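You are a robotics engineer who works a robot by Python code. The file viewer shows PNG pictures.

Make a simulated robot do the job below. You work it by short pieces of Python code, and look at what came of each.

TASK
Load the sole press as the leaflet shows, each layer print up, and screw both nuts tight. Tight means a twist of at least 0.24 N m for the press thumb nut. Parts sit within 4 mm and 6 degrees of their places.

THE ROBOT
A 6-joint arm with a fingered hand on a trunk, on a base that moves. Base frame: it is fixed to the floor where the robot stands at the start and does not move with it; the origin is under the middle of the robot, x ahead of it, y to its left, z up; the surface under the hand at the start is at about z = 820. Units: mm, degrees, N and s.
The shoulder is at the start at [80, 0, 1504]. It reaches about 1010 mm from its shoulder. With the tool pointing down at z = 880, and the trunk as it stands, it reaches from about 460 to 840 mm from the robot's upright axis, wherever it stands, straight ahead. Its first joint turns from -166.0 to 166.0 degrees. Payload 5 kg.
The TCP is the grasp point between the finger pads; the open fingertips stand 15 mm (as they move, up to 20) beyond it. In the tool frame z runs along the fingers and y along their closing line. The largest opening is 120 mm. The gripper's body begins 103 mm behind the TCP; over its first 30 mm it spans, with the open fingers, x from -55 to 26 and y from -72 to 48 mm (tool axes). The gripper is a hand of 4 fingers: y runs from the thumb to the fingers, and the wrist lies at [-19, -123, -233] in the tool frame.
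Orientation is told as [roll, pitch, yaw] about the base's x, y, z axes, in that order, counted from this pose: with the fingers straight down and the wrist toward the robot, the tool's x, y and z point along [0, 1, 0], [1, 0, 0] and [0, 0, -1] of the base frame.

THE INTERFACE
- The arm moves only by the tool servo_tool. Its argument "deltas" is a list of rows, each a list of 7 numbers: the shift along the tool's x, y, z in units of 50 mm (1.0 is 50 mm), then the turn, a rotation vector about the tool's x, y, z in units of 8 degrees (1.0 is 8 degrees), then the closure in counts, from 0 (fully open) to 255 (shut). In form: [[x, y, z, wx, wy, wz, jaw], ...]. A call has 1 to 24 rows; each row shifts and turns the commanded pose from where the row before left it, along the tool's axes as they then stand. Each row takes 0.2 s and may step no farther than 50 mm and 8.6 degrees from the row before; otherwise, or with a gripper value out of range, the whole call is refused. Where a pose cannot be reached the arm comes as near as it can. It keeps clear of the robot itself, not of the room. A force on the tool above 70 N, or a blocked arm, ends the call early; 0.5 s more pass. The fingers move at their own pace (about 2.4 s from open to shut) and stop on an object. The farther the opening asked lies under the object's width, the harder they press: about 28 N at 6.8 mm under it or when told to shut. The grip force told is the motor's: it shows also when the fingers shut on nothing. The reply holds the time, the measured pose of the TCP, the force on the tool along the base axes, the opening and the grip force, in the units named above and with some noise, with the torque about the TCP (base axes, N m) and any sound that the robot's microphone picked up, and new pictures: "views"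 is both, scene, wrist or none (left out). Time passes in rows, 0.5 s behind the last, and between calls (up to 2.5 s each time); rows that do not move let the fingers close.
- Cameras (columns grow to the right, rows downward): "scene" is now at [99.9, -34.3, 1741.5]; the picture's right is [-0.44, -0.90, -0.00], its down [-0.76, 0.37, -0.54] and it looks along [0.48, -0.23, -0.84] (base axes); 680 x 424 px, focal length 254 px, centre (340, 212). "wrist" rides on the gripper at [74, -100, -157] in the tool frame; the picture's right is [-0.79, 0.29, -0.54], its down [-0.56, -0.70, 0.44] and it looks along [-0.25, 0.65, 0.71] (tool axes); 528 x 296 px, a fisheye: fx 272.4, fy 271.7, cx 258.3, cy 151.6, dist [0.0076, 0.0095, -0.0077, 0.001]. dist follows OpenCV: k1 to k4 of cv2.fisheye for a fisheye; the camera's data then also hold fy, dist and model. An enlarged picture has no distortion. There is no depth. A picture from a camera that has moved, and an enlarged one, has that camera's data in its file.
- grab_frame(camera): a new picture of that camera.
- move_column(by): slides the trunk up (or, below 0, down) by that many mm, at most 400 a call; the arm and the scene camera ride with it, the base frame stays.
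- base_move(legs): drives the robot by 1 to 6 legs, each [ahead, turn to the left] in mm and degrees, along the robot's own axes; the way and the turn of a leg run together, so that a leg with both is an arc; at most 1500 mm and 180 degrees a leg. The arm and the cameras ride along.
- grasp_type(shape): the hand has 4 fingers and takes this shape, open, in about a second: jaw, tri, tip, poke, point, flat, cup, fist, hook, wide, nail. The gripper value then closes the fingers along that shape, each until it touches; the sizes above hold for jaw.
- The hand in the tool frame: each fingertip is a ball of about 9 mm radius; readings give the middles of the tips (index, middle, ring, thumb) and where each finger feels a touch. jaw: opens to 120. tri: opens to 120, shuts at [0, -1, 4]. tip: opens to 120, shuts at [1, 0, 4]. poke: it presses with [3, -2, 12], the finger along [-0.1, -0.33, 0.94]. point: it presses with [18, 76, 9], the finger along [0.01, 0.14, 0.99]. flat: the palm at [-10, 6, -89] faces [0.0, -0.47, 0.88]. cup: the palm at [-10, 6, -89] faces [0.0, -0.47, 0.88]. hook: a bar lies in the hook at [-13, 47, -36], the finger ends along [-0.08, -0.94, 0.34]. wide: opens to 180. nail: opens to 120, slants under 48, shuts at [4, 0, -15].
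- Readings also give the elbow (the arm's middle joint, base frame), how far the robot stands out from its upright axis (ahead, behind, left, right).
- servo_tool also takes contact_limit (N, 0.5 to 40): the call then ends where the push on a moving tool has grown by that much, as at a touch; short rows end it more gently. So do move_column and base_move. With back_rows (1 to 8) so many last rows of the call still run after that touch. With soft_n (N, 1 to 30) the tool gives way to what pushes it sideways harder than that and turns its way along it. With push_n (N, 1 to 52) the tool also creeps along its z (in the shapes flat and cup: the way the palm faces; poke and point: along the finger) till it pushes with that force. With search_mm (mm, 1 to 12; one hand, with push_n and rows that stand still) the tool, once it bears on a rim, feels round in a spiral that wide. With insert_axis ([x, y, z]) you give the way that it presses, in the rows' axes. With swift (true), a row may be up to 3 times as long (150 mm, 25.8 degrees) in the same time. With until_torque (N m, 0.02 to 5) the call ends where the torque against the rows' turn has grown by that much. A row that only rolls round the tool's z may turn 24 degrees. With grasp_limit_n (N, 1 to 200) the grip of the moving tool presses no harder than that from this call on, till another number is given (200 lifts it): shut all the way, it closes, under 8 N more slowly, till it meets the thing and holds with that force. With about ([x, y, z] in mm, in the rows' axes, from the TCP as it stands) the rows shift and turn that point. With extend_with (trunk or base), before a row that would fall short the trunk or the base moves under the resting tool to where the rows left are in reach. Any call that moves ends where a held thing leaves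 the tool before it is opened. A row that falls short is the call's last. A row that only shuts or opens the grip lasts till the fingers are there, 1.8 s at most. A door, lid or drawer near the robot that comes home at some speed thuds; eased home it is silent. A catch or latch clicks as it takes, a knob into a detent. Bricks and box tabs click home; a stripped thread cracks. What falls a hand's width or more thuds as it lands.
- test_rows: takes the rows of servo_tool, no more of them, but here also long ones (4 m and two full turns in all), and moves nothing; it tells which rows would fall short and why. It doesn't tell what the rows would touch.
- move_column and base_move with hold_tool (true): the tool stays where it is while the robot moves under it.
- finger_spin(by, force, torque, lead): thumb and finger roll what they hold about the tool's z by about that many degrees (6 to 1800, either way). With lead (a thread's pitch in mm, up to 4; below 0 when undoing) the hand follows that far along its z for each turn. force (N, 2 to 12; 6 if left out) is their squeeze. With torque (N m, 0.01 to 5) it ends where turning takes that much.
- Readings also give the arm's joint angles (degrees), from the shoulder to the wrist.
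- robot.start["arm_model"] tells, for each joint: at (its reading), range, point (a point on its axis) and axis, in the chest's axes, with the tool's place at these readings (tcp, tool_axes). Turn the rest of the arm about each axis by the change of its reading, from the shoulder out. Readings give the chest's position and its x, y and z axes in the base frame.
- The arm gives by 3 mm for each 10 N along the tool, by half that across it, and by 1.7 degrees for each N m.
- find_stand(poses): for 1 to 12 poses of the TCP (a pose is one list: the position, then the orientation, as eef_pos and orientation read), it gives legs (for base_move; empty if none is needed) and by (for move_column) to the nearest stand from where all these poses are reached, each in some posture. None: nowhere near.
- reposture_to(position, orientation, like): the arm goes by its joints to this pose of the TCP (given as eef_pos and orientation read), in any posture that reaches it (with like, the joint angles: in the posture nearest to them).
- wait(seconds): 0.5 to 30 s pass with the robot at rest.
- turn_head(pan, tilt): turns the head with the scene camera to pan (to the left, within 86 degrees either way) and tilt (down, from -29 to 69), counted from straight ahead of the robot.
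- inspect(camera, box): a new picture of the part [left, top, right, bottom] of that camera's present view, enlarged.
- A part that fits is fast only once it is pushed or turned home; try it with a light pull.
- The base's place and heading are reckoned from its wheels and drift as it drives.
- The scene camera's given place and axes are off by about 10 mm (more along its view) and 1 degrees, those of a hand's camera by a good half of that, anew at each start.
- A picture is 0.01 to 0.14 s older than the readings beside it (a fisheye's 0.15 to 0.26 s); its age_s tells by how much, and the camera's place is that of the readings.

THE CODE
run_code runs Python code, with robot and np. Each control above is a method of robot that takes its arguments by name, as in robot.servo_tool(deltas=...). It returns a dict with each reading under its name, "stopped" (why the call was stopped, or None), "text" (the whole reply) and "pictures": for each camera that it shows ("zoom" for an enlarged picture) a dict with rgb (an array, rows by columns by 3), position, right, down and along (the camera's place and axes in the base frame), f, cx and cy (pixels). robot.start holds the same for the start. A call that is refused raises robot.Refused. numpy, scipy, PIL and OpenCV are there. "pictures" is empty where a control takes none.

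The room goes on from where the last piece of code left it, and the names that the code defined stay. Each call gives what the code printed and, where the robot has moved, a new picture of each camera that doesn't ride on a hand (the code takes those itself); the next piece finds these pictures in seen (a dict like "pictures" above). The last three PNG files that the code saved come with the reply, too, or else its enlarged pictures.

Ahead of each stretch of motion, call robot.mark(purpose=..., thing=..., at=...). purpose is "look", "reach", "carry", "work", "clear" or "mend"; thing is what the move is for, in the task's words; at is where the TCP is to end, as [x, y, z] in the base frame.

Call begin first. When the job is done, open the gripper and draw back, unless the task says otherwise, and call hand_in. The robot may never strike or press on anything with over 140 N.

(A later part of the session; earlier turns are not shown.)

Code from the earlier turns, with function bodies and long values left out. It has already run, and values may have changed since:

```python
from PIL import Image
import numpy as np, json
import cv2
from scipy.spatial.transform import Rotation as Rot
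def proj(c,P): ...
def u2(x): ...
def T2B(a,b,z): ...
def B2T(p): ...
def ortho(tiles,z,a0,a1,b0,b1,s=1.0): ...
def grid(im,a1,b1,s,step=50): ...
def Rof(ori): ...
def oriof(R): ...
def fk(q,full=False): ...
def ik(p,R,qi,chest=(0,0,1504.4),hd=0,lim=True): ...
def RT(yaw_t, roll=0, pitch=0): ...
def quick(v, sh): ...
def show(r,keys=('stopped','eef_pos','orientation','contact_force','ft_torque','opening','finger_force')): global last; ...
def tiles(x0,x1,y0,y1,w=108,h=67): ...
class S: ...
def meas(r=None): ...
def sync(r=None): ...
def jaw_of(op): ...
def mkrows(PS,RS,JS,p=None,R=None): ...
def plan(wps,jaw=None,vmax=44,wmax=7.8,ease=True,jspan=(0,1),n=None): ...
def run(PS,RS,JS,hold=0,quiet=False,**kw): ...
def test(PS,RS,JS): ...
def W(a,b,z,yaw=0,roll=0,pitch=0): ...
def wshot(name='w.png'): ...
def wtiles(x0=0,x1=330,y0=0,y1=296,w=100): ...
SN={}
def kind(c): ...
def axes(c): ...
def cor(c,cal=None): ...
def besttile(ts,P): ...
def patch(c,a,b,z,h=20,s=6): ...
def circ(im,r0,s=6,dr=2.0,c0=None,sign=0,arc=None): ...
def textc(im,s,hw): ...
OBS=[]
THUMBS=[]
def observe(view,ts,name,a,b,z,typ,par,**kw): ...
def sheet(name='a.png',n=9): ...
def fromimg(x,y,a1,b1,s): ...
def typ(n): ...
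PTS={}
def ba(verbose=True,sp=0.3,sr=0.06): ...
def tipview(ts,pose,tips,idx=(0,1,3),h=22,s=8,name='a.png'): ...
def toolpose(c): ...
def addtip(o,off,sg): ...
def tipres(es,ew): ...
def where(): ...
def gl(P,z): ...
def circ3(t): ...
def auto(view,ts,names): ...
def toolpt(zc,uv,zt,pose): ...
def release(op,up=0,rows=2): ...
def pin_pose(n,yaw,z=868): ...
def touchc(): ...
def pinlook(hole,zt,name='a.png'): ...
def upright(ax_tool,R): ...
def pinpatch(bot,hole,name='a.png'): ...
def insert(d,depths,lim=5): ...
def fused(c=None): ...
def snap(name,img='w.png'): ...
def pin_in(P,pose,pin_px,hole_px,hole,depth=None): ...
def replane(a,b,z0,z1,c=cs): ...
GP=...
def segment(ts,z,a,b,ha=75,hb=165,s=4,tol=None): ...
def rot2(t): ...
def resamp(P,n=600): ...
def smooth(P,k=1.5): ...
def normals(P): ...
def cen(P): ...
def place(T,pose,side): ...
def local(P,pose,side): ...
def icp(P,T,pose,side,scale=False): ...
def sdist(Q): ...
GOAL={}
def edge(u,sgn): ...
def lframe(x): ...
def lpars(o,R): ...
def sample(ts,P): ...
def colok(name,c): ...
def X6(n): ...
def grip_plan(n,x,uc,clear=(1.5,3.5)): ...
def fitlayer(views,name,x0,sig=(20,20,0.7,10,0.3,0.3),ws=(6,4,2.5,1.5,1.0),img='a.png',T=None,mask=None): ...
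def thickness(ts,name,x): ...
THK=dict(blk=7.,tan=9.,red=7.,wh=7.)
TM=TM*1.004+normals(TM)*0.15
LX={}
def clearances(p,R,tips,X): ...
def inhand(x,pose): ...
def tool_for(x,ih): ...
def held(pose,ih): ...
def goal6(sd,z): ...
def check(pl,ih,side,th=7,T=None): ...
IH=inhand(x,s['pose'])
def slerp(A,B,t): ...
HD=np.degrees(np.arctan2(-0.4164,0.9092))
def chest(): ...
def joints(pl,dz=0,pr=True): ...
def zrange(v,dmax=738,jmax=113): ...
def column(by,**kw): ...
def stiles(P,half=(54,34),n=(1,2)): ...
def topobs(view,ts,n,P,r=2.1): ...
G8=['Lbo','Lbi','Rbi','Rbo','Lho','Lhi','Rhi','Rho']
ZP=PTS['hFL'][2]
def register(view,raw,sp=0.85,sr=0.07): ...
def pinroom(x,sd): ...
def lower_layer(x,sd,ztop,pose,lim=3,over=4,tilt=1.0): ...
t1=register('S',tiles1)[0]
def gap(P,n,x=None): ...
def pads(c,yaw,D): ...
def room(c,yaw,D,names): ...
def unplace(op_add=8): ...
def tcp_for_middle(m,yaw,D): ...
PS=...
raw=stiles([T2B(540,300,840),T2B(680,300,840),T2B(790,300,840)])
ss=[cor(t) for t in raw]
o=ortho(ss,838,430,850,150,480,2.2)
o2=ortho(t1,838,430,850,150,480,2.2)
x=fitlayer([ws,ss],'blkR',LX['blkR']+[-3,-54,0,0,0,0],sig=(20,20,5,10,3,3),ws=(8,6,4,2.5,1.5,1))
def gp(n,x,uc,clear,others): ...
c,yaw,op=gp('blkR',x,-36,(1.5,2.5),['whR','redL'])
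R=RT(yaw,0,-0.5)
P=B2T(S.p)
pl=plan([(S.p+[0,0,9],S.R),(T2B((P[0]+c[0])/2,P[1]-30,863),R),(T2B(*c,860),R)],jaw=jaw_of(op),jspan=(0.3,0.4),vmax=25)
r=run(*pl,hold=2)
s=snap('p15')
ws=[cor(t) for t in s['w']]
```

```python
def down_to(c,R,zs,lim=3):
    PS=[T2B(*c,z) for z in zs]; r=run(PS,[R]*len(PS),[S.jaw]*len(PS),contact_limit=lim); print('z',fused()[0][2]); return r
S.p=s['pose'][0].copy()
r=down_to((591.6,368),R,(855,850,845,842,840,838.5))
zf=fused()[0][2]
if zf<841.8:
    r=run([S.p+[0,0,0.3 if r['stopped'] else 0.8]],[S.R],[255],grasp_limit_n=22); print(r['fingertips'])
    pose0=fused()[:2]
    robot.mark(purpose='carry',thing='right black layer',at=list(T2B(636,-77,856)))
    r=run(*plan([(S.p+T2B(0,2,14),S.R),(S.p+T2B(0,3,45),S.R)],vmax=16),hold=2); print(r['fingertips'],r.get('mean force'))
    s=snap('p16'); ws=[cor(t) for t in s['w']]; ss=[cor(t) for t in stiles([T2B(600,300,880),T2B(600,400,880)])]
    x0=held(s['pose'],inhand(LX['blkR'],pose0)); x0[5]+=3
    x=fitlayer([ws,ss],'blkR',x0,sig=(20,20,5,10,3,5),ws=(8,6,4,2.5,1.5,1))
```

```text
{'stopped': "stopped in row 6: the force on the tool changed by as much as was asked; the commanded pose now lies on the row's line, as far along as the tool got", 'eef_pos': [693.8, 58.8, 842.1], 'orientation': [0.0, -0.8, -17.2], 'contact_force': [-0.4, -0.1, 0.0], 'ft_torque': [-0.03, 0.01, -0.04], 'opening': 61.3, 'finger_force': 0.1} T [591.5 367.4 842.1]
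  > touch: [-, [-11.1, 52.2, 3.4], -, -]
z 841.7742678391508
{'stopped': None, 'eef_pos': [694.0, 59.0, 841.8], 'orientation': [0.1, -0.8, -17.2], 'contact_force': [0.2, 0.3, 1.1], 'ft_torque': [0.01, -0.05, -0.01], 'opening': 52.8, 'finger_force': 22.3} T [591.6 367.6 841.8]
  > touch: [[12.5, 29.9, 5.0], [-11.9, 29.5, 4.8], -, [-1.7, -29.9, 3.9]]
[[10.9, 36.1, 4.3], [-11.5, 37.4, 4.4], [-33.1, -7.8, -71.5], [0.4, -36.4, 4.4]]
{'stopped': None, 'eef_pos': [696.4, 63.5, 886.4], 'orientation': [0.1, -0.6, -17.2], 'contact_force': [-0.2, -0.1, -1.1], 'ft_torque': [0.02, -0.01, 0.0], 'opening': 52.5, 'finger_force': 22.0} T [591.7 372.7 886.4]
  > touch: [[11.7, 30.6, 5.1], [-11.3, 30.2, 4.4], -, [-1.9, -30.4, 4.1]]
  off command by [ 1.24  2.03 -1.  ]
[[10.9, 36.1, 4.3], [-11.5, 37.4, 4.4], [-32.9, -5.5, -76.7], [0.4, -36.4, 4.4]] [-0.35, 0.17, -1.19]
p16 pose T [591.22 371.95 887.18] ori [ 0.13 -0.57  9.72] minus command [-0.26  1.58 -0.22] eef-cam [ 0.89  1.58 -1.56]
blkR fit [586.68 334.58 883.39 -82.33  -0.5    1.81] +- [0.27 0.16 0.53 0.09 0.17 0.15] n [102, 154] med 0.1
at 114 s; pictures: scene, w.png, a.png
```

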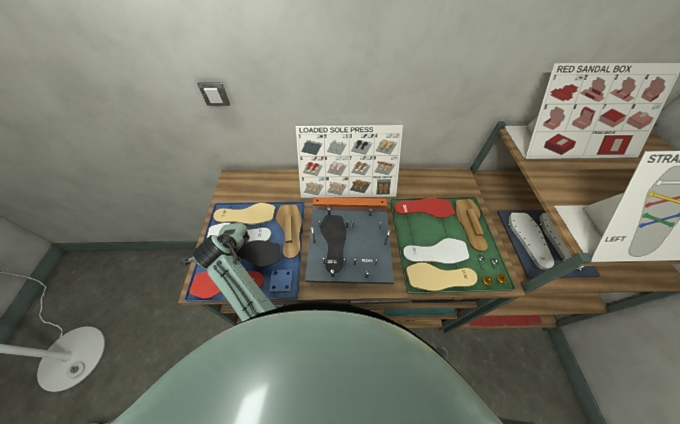

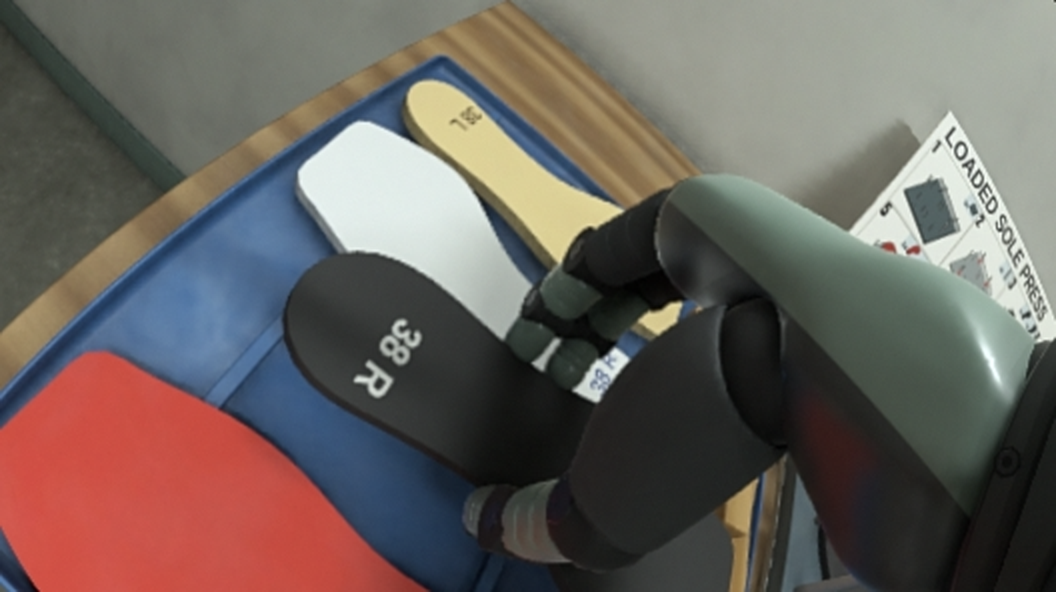

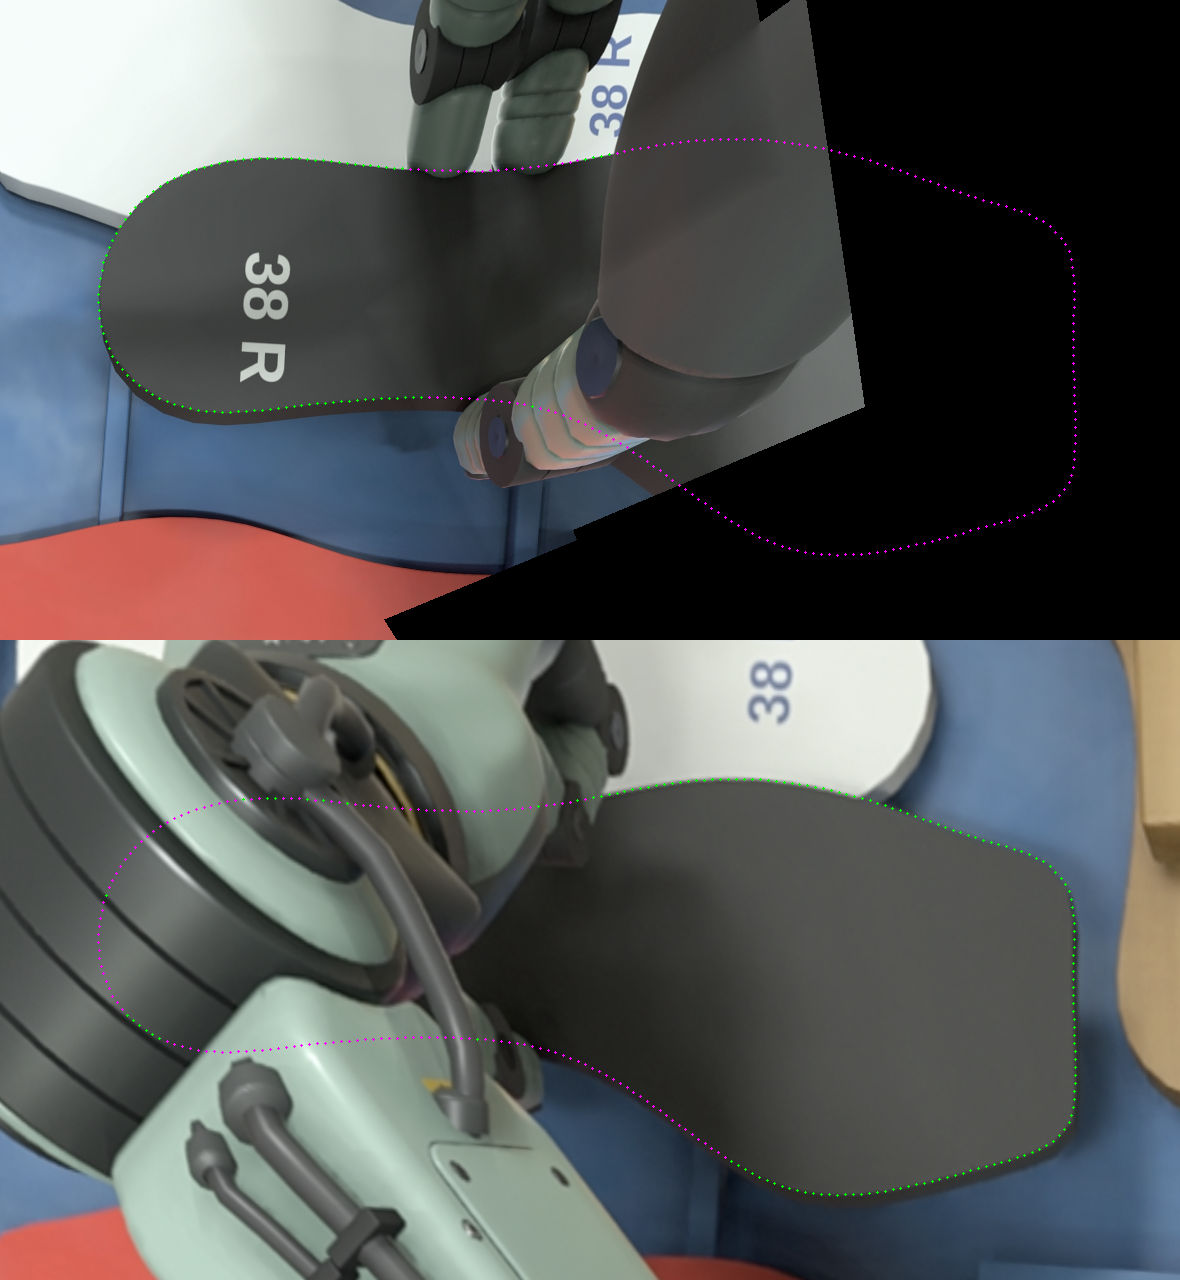

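```python
def carry(x,pose,name,zh=899,wps=None):
    global IH
    IH=inhand(x,pose); S.p=S.p+0.5*(pose[0]-S.p); sd=name[-1]
    hp,hR=tool_for(goal6(sd,zh+THK[name[:-1]]-7),IH); H=B2T(hp); P=B2T(S.p); print('hover',H,oriof(hR)-[0,0,-27])
    W_=[(T2B(*w[:3]),slerp(S.R,hR,w[3])) for w in wps(P,H)]+[(hp,hR)]
    pl=plan(W_); t=test(*pl); print(len(pl[0]),t); check(pl,IH,sd,THK[name[:-1]]); _=joints(pl); return pl,'every row' in t
pl,ok=carry(x,s['pose'],'blkR',wps=lambda P,H:[(600,345,935,.08),(615,240,972,.32),(628,100,970,.6),(634,-10,945,.85),(H[0],H[1]+6,915,1)])
```

```text
hover [634.82 -75.71 901.72] [-1.7  -1.   96.17]
14 every row is in reach
fingertips at the last pose, as now bent (base frame): [[534.0, -317.0, 897.0], [555.0, -324.0, 898.0], [558.0, -372.0, 980.0], [518.0, -389.0, 897.0]]
least room to a post (np.float64(9.0), (730, -34), 13) farthest a 782
j6 [ -73  -75  -77  -79  -82  -85  -90  -96 -101 -106 -110 -113 -114 -112] elbow min 73.0 err 0.0
at 114 s; pictures: scene
```

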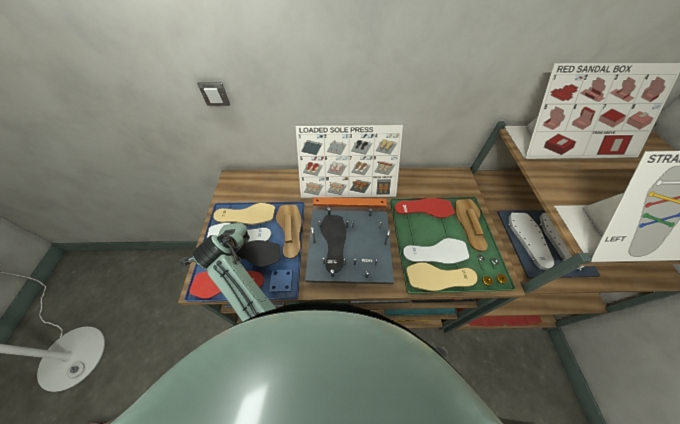

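```python
r=run(*pl,hold=3)
def landmarks(view,raw,names):
    ts=[cor(t) for t in raw]; offs={}
    for n in names:
        P=PTS[n]; c=besttile(ts,T2B(*P)); uv=proj(c,T2B(*P)); H,Wd=c['rgb'].shape[:2]; m=c['f']*9/np.linalg.norm(T2B(*P)-c['position'])
        if min(uv[0],Wd-uv[0],uv[1],H-uv[1])<m: continue
        im=patch(c,*P,9,4).astype(float)
        if n[0]=='g':
            topobs(view,ts,n,P); o=OBS[-1]; im=patch(c,*o['ab'],P[2],6,6).astype(float); yy,xx=np.indices(im.shape[:2]); rr=np.hypot(xx-36,yy-36)/6
            core=im[rr<1.6].mean(0); ring=im[(rr>2.4)&(rr<3.4)].mean(0)
            good=core.mean()-ring.mean()>14 and np.ptp(core)<28 and core[1]-(core[0]+core[2])/2<7
        else:
            a,b,rr=observe(view,ts,n,*P,'c',6.25,dr=3); o=OBS[-1]; im=patch(c,a,b,P[2],10,4).astype(float); yy,xx=np.indices(im.shape[:2]); q=np.hypot(xx-40,yy-40)/4
            ring=im[(q>7.3)&(q<9.5)]; good=abs(rr-6.2)<0.4 and np.mean(ring[:,0]>1.8*ring[:,2])>0.97
        d=np.array(o['ab'])-P[:2]
        if good and np.linalg.norm(d)<4: offs[n]=d
        else: OBS.pop(); THUMBS.pop()
    if len(offs)>=3:
        med=np.median(list(offs.values()),0)
        for n in list(offs):
            if np.linalg.norm(offs[n]-med)>1.8: OBS[:]=[o for o in OBS if not(o['view']==view and o['name']==n)]; offs.pop(n)
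    return offs
LM=['g'+k for k in G8]+['barL','barR']
NV=[16]
def hover_measure(name,T=None,x0=None):
    NV[0]+=1; v='p%d'%NV[0]; s=snap(v); s['s']=stiles([T2B(590,-20,870),T2B(760,-20,870)])
    landmarks(v,s['w'],LM); landmarks('s'+v,s['s'],LM); sheet('b.png') if THUMBS else None
    ws,shw=register(v,s['w']); ss,shs=register('s'+v,s['s'])
    pose=(s['pose'][0]+shw,s['pose'][1])
    x=fitlayer([ws,ss],name,held(pose,IH) if x0 is None else x0,sig=(5,5,3,3,2,2),T=T); print('goal',GOAL[name[-1]],'room',pinroom(x,name[-1]))
    return x,pose
x,pose=hover_measure('blkR')
```

```text
{'stopped': None, 'eef_pos': [532.0, -354.4, 902.9], 'orientation': [-1.6, -0.9, 69.3], 'contact_force': [-0.4, -0.1, -1.0], 'ft_torque': [0.01, 0.07, -0.01], 'opening': 52.3, 'finger_force': 21.9} T [634.9 -74.2 902.9]
  > touch: [[12.8, 30.5, 4.3], [-11.8, 30.5, 5.2], -, [-2.1, -30.6, 3.6]]
  off command by [0.75 1.26 1.18]
p17 pose T [634.39 -74.45 902.37] ori [-1.64 -0.82 96.25] minus command [-0.43  1.27  0.65] eef-cam [1.04 0.39 1.07]
p17 shift [0.45 0.86 1.13] turn [0.02 0.04 0.02] res {'gLho': 1.2, 'gLhi': 0.8}
sp17 shift [-0.16 -0.1   0.22] turn [ 0.    0.01 -0.  ] res {'gLbo': 0.4, 'gLbi': 0.2, 'gRbi': 0.4, 'gLho': 0.6, 'gLhi': 0.3, 'gRhi': 0.4, 'barL': 0.2}
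blkR fit [672.72 -79.81 898.29   4.67  -0.25   2.69] +- [0.11 0.09 0.21 0.07 0.21 0.14] n [109, 93] med 0.17
goal [671.93 -82.54   4.1 ] room [ 4.85 -1.61  3.31  0.15  2.92  1.04]
at 118 s; pictures: scene, w.png, b.png, a.png
```

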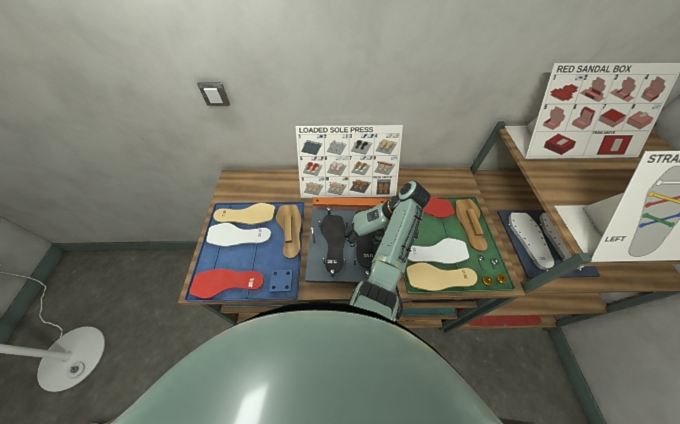

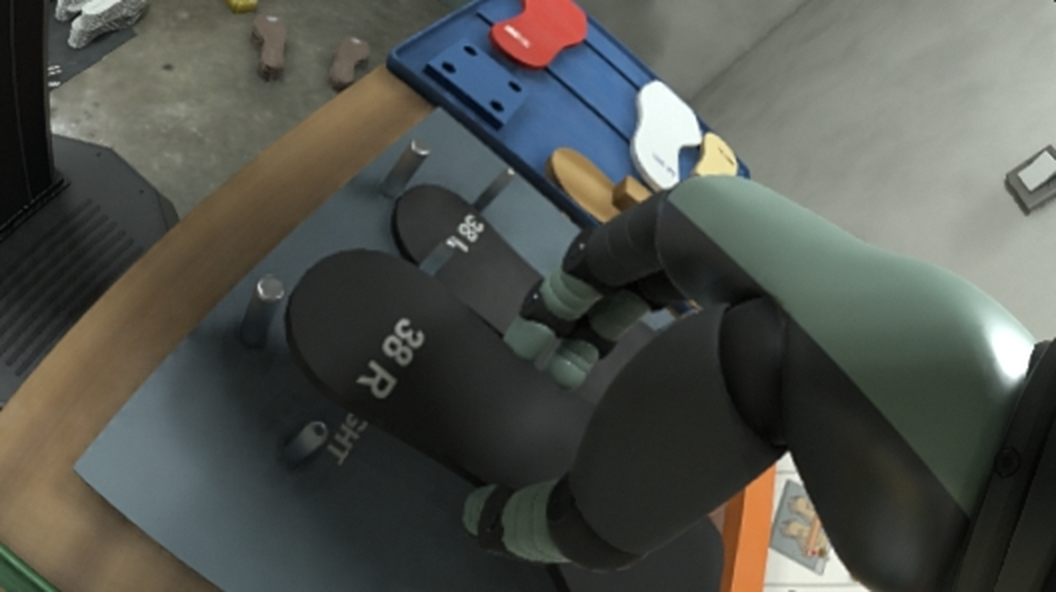

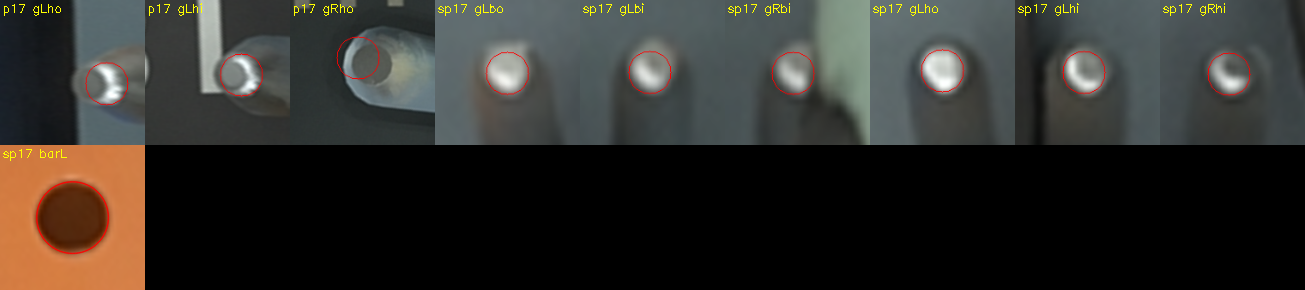

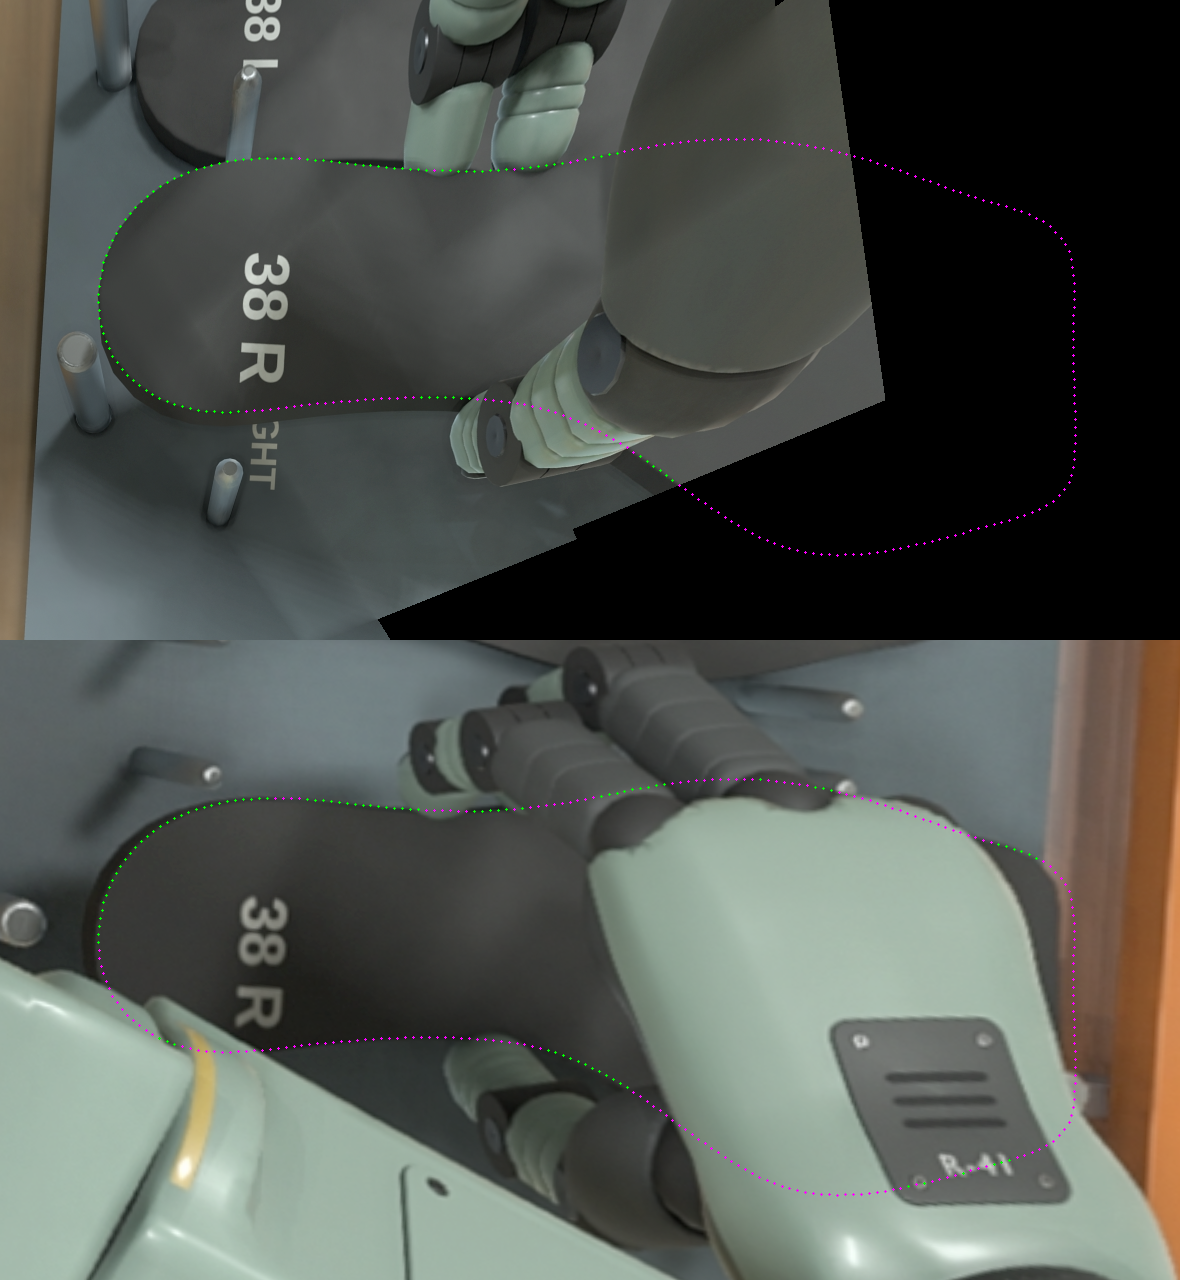

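```python
s=SN['p17']
OBS[:]=[o for o in OBS if o['view']!='p17']
ss,shs=register('sp17',s['s']); ws=[cor(t) for t in s['w']]
xl=fitlayer([ss],'blkL',np.r_[670.6,35.7,ZP+7,-2.2,0,0],sig=(5,5,.05,3,.05,.05),img=None)
xl2=fitlayer([ws],'blkL',xl,sig=(5,5,.05,.1,.05,.05),ws=(3,2,1.5,1),img=None,mask=lambda vi,T:T[:,0]<-75)
o=ortho(ws,ZP,495,620,-190,-20,6); 
for k in('Rho',): cv2.circle(o,(int((-20-GP[k][1])*6),int((620-GP[k][0])*6)),24,(0,255,0),1)
cv2.circle(o,(int((-20-PTS['hFR'][1])*6),int((620-PTS['hFR'][0])*6)),38,(0,255,0),1)
Image.fromarray((255*(o/255.)**0.6).astype(np.uint8)).save('b.png')
xs=fitlayer([ss],'blkR',x+[0,0,-3,0,0,2],sig=(5,5,3,3,1,5),ws=(4,3,2,1.5,1),mask=lambda vi,T:(T[:,0]<-15)|((T[:,0]>85)&(T[:,1]>-5)))
```

```text
sp17 shift [-0.16 -0.1   0.22] turn [ 0.    0.01 -0.  ] res {'gLbo': 0.4, 'gLbi': 0.2, 'gRbi': 0.4, 'gLho': 0.6, 'gLhi': 0.3, 'gRhi': 0.4, 'barL': 0.2}
blkL fit [670.83  35.58 847.32  -2.14   0.01  -0.04] +- [0.09 0.05 0.05 0.05 0.05 0.04] n [275] med 0.19
blkL fit [669.56  35.1  847.32  -2.12   0.01  -0.04] +- [0.12 0.24 0.05 0.1  0.05 0.05] n [64] med 0.09
blkR fit [672.36 -79.76 895.25   5.21   0.31   3.39] +- [1.25 0.22 2.3  0.11 0.79 0.28] n [89] med 0.14
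at 118 s; pictures: b.png, a.png
```

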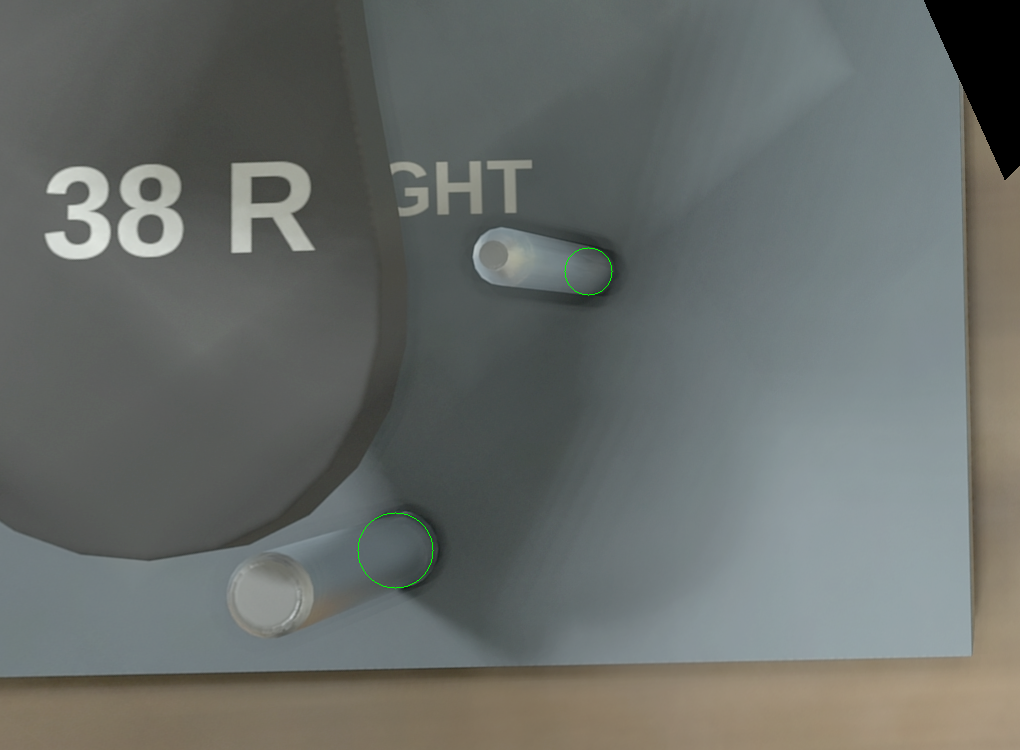

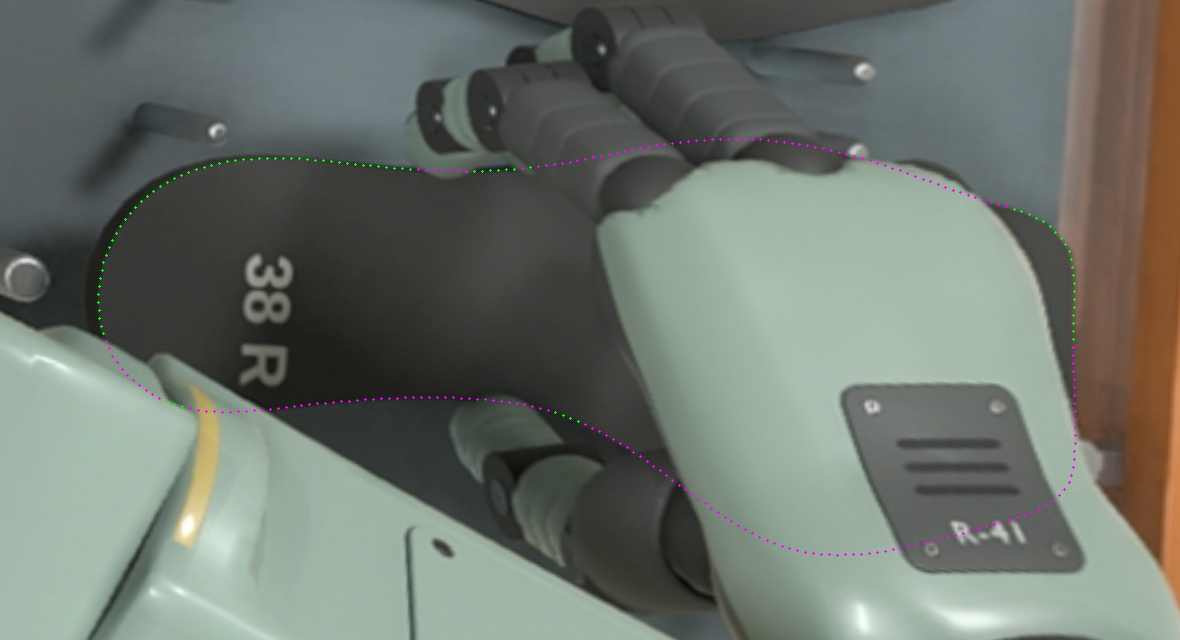

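```python
def shifted(ts,sh):
    out=[]
    for t in ts: t=dict(t); t['position']=t['position']+sh; out.append(t)
    return out
sh=T2B(0.4,0.6,0); w2=shifted(ws,sh); pose=(s['pose'][0]+sh,s['pose'][1])
x=fitlayer([w2,ss],'blkR',xs,sig=(5,5,3,3,1,5),ws=(3,2,1.5,1),mask=lambda vi,T:(T[:,0]<-15)|((T[:,0]>85)&(T[:,1]>-5)&(vi==1))|((vi==0)&(T[:,0]<15)))
print(pinroom(x,'R'))
ih=inhand(x,pose); print(ih[0],IH[0],Rot.from_matrix(ih[1]@IH[1].T).as_rotvec(degrees=True))
for zz in(897,870):
    p,R=tool_for(goal6('R',zz),ih); print(ik(p,R,last['joint angles'],chest(),HD,lim=False))
```

```text
blkR fit [672.54 -79.45 895.72   5.13  -0.39   3.57] +- [0.11 0.13 0.18 0.08 0.21 0.09] n [110, 88] med 0.22
[ 5.63 -2.28  2.89  0.5   2.73  1.05]
[-36.72  -9.78   7.56] [-36.07 -10.82   3.6 ] [ 0.08  3.54 -0.9 ]
(array([  26.41,   22.07,    0.  ,   76.24,   37.79, -110.45, -111.22]), np.float64(3.118800196237329e-09))
(array([  26.41,   22.1 ,    0.  ,   71.66,   36.86, -106.83, -114.13]), np.float64(1.7204183392347067e-13))
at 118 s; pictures: a.png
```

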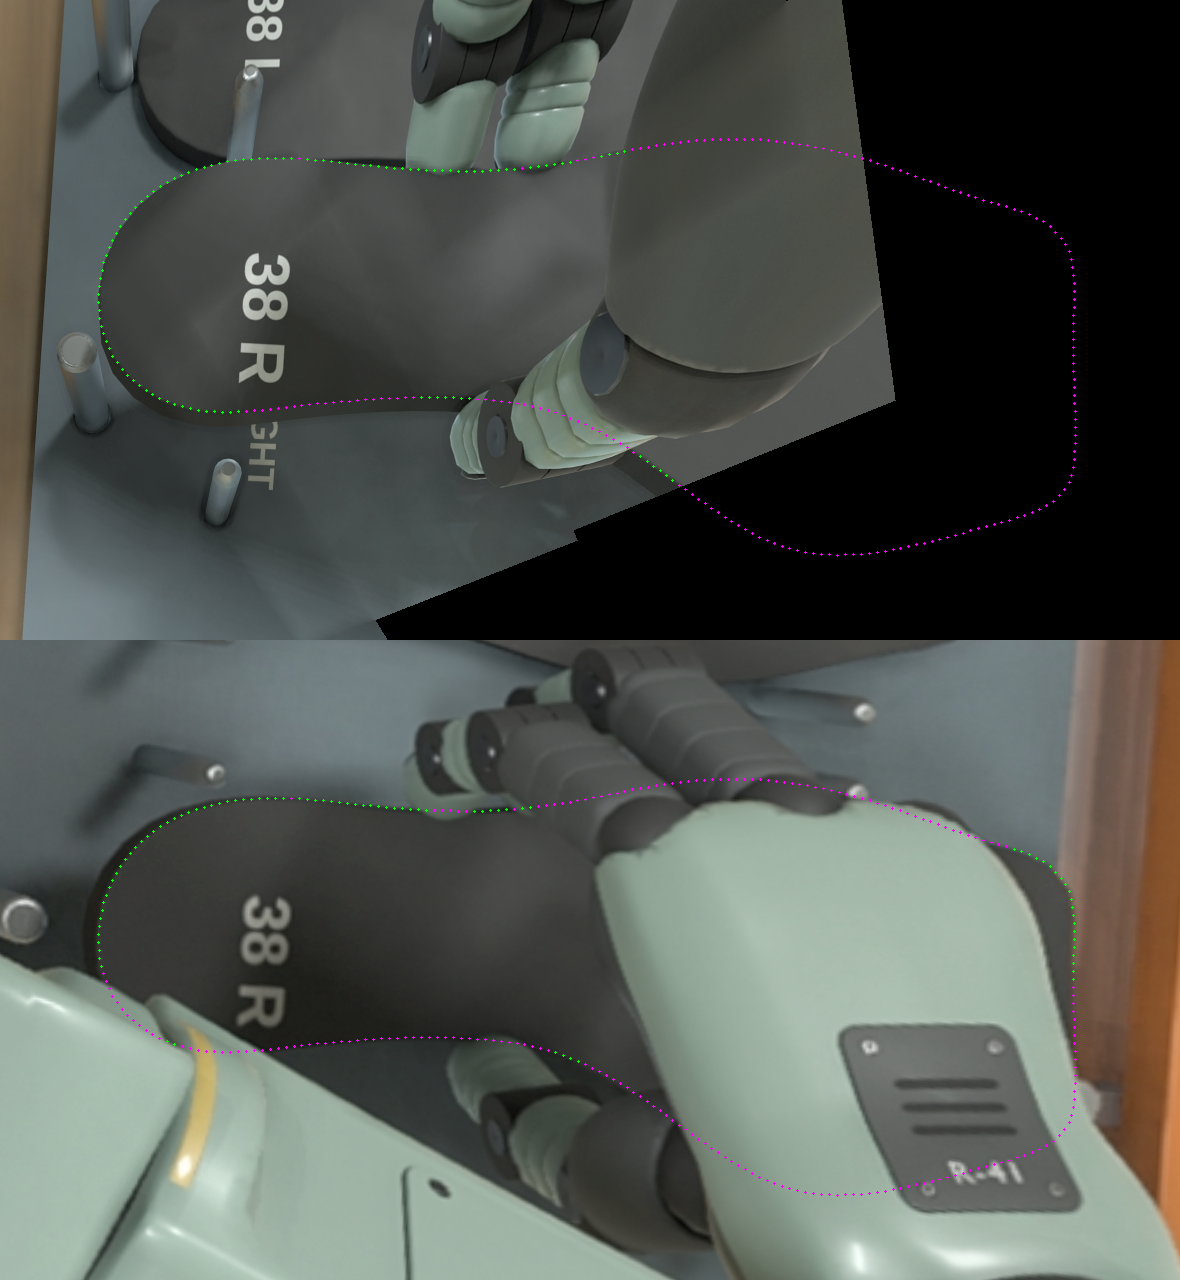

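```python
x[2]+=0.0
r=lower_layer(x,'R',ZP+7,pose)
def low_look(name,z):
    s=snap('tmp'); ws=[cor(t) for t in s['w']]; ss=[cor(t) for t in stiles([T2B(590,-20,870),T2B(760,-20,870)])]
    x=fitlayer([ws,ss],name,goal6(name[-1],z),sig=(5,5,3,3,1,3),ws=(4,3,2,1.5,1)); print('room',pinroom(x,name[-1])); return x
x=low_look('blkR',852)
```

```text
{'stopped': "stopped in row 11: the force on the tool changed by as much as was asked; the commanded pose now lies on the row's line, as far along as the tool got", 'eef_pos': [529.1, -355.7, 858.5], 'orientation': [-5.3, -1.0, 68.2], 'contact_force': [-0.1, -0.4, -0.5], 'ft_torque': [0.01, 0.04, 0.0], 'opening': 52.0, 'finger_force': 22.3} T [632.9 -76.7 858.5]
  > touch: [[11.2, 28.6, 4.3], [-11.4, 30.1, 4.7], -, [-2.6, -29.9, 4.4]]
layer top now about 852.0686442778363 goal 847.3127660080719
tmp pose T [632.55 -76.5  858.71] ori [-5.17 -1.02 95.05] minus command [-0.36  0.23  0.21] eef-cam [ 0.73 -0.45 -0.43]
blkR fit [670.86 -81.85 853.69   4.66   0.11   0.45] +- [0.12 0.08 0.14 0.06 0.17 0.08] n [114, 128] med 0.16
room [3.04 0.81 1.61 1.86 0.94 2.88]
at 121 s; pictures: scene, w.png, a.png
```

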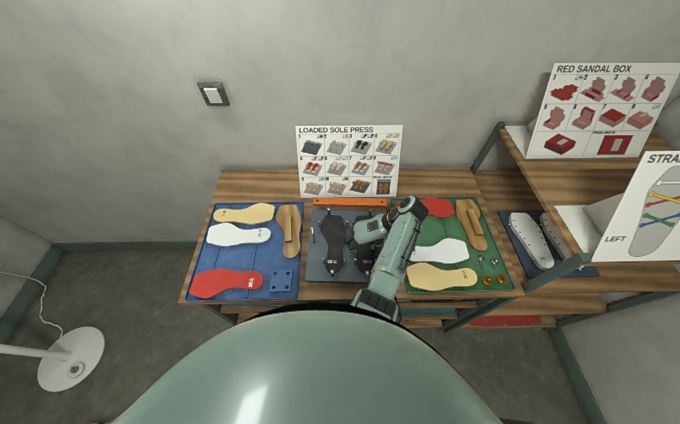

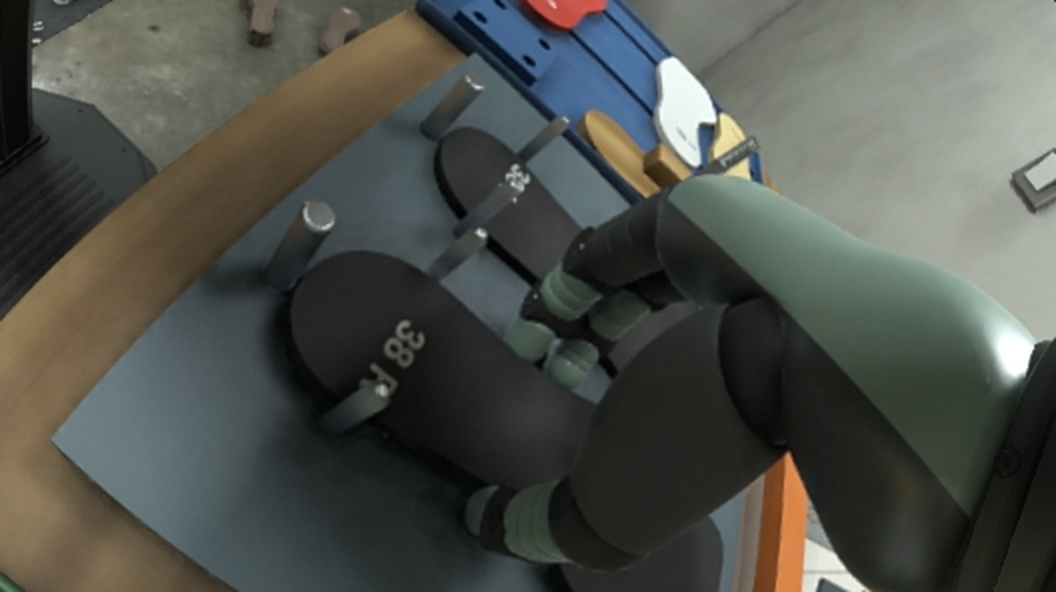

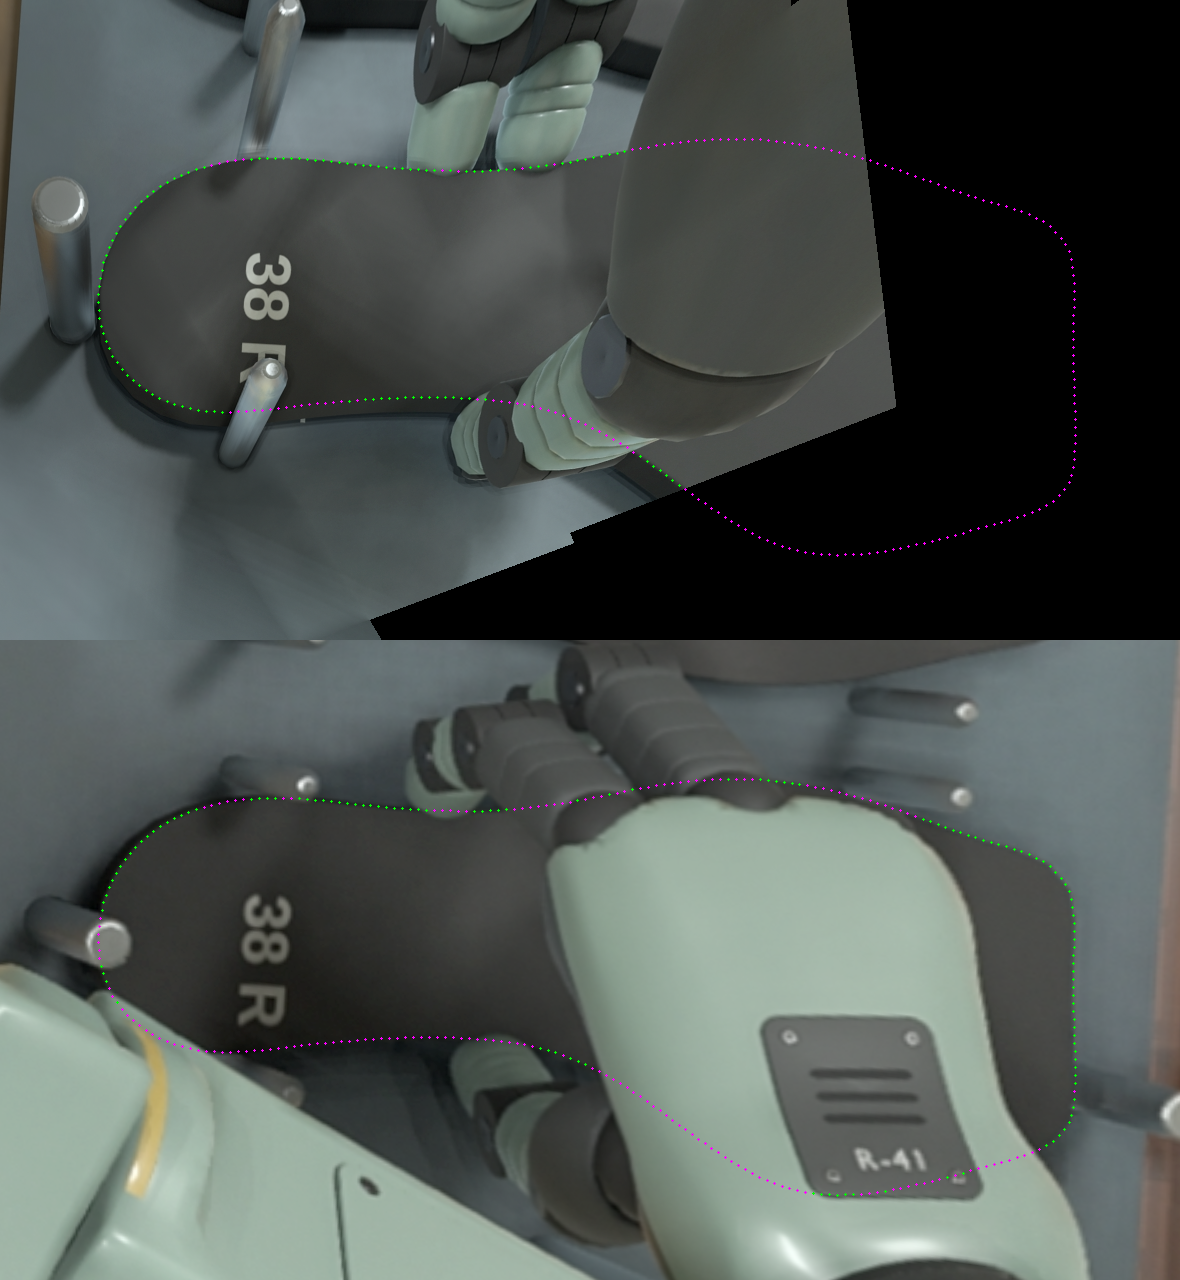

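```python
raw=stiles([T2B(520,-330,840),T2B(520,-470,840),T2B(860,-330,840)]); sr=[cor(t) for t in raw]
for uc in(-60,-50,-40,-30): c,yaw,op=gp('tanR',LX['tanR'],uc,(1.5,0),['whL'])
o=ortho(t1,834,455,600,-480,-280,6)
c,yaw,op=gp('tanR',LX['tanR'],-42,(1.5,0),['whL'])
for P in pads(np.array(c),yaw,op+19.4): cv2.circle(o,(int((-280-P[1])*6),int((600-P[0])*6)),54,(0,255,0),1)
E=place(TM,LX['tanR'][[0,1,3]],'R'); cv2.polylines(o,[np.c_[(-280-E[:,1])*6,(600-E[:,0])*6].astype(np.int32)],True,(255,0,0),1)
Image.fromarray(grid(o,600,-280,6,20)).save('a.png')
w9=[cor(t) for t in SN['p9']['w']]
o=ortho(w9,834,800,920,-400,-190,5); o2=ortho(t1,834,800,920,-400,-190,5)
E=place(TM,LX['redR'][[0,1,3]],'R')
for q in(o,o2): cv2.polylines(q,[np.c_[(-190-E[:,1])*5,(920-E[:,0])*5].astype(np.int32)],True,(255,255,0),1)
Image.fromarray(np.vstack([grid(o,920,-190,5,20),grid(o2,920,-190,5,20)])).save('b.png')
```

```text
tanR width 57.9 opening 59.4 centre [ 535.99 -405.16] yaw 9.3 thumb slant 7.0
   {'tanR': array([3.8, 3.8, 2.4]), 'whL': array([ 7.8,  6.5, 88.2])}
tanR width 57.0 opening 58.5 centre [ 534.89 -393.89] yaw 6.5 thumb slant 0.0
   {'tanR': array([3.8, 3.8, 2.3]), 'whL': array([ 8.8,  6.8, 87.9])}
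tanR width 58.0 opening 59.5 centre [ 533.51 -382.39] yaw 2.8 thumb slant 8.0
   {'tanR': array([3.7, 3.8, 2.2]), 'whL': array([ 9.6,  7.4, 89.6])}
tanR width 62.7 opening 64.2 centre [ 531.32 -369.37] yaw -3.2 thumb slant 21.0
   {'tanR': array([3.5, 3.6, 2. ]), 'whL': array([ 9.6,  8.4, 95. ])}
tanR width 57.6 opening 59.1 centre [ 533.81 -384.55] yaw 3.5 thumb slant 7.0
   {'tanR': array([3.8, 3.8, 2.2]), 'whL': array([ 9.4,  7.3, 89.1])}
at 121 s; pictures: a.png, b.png
```

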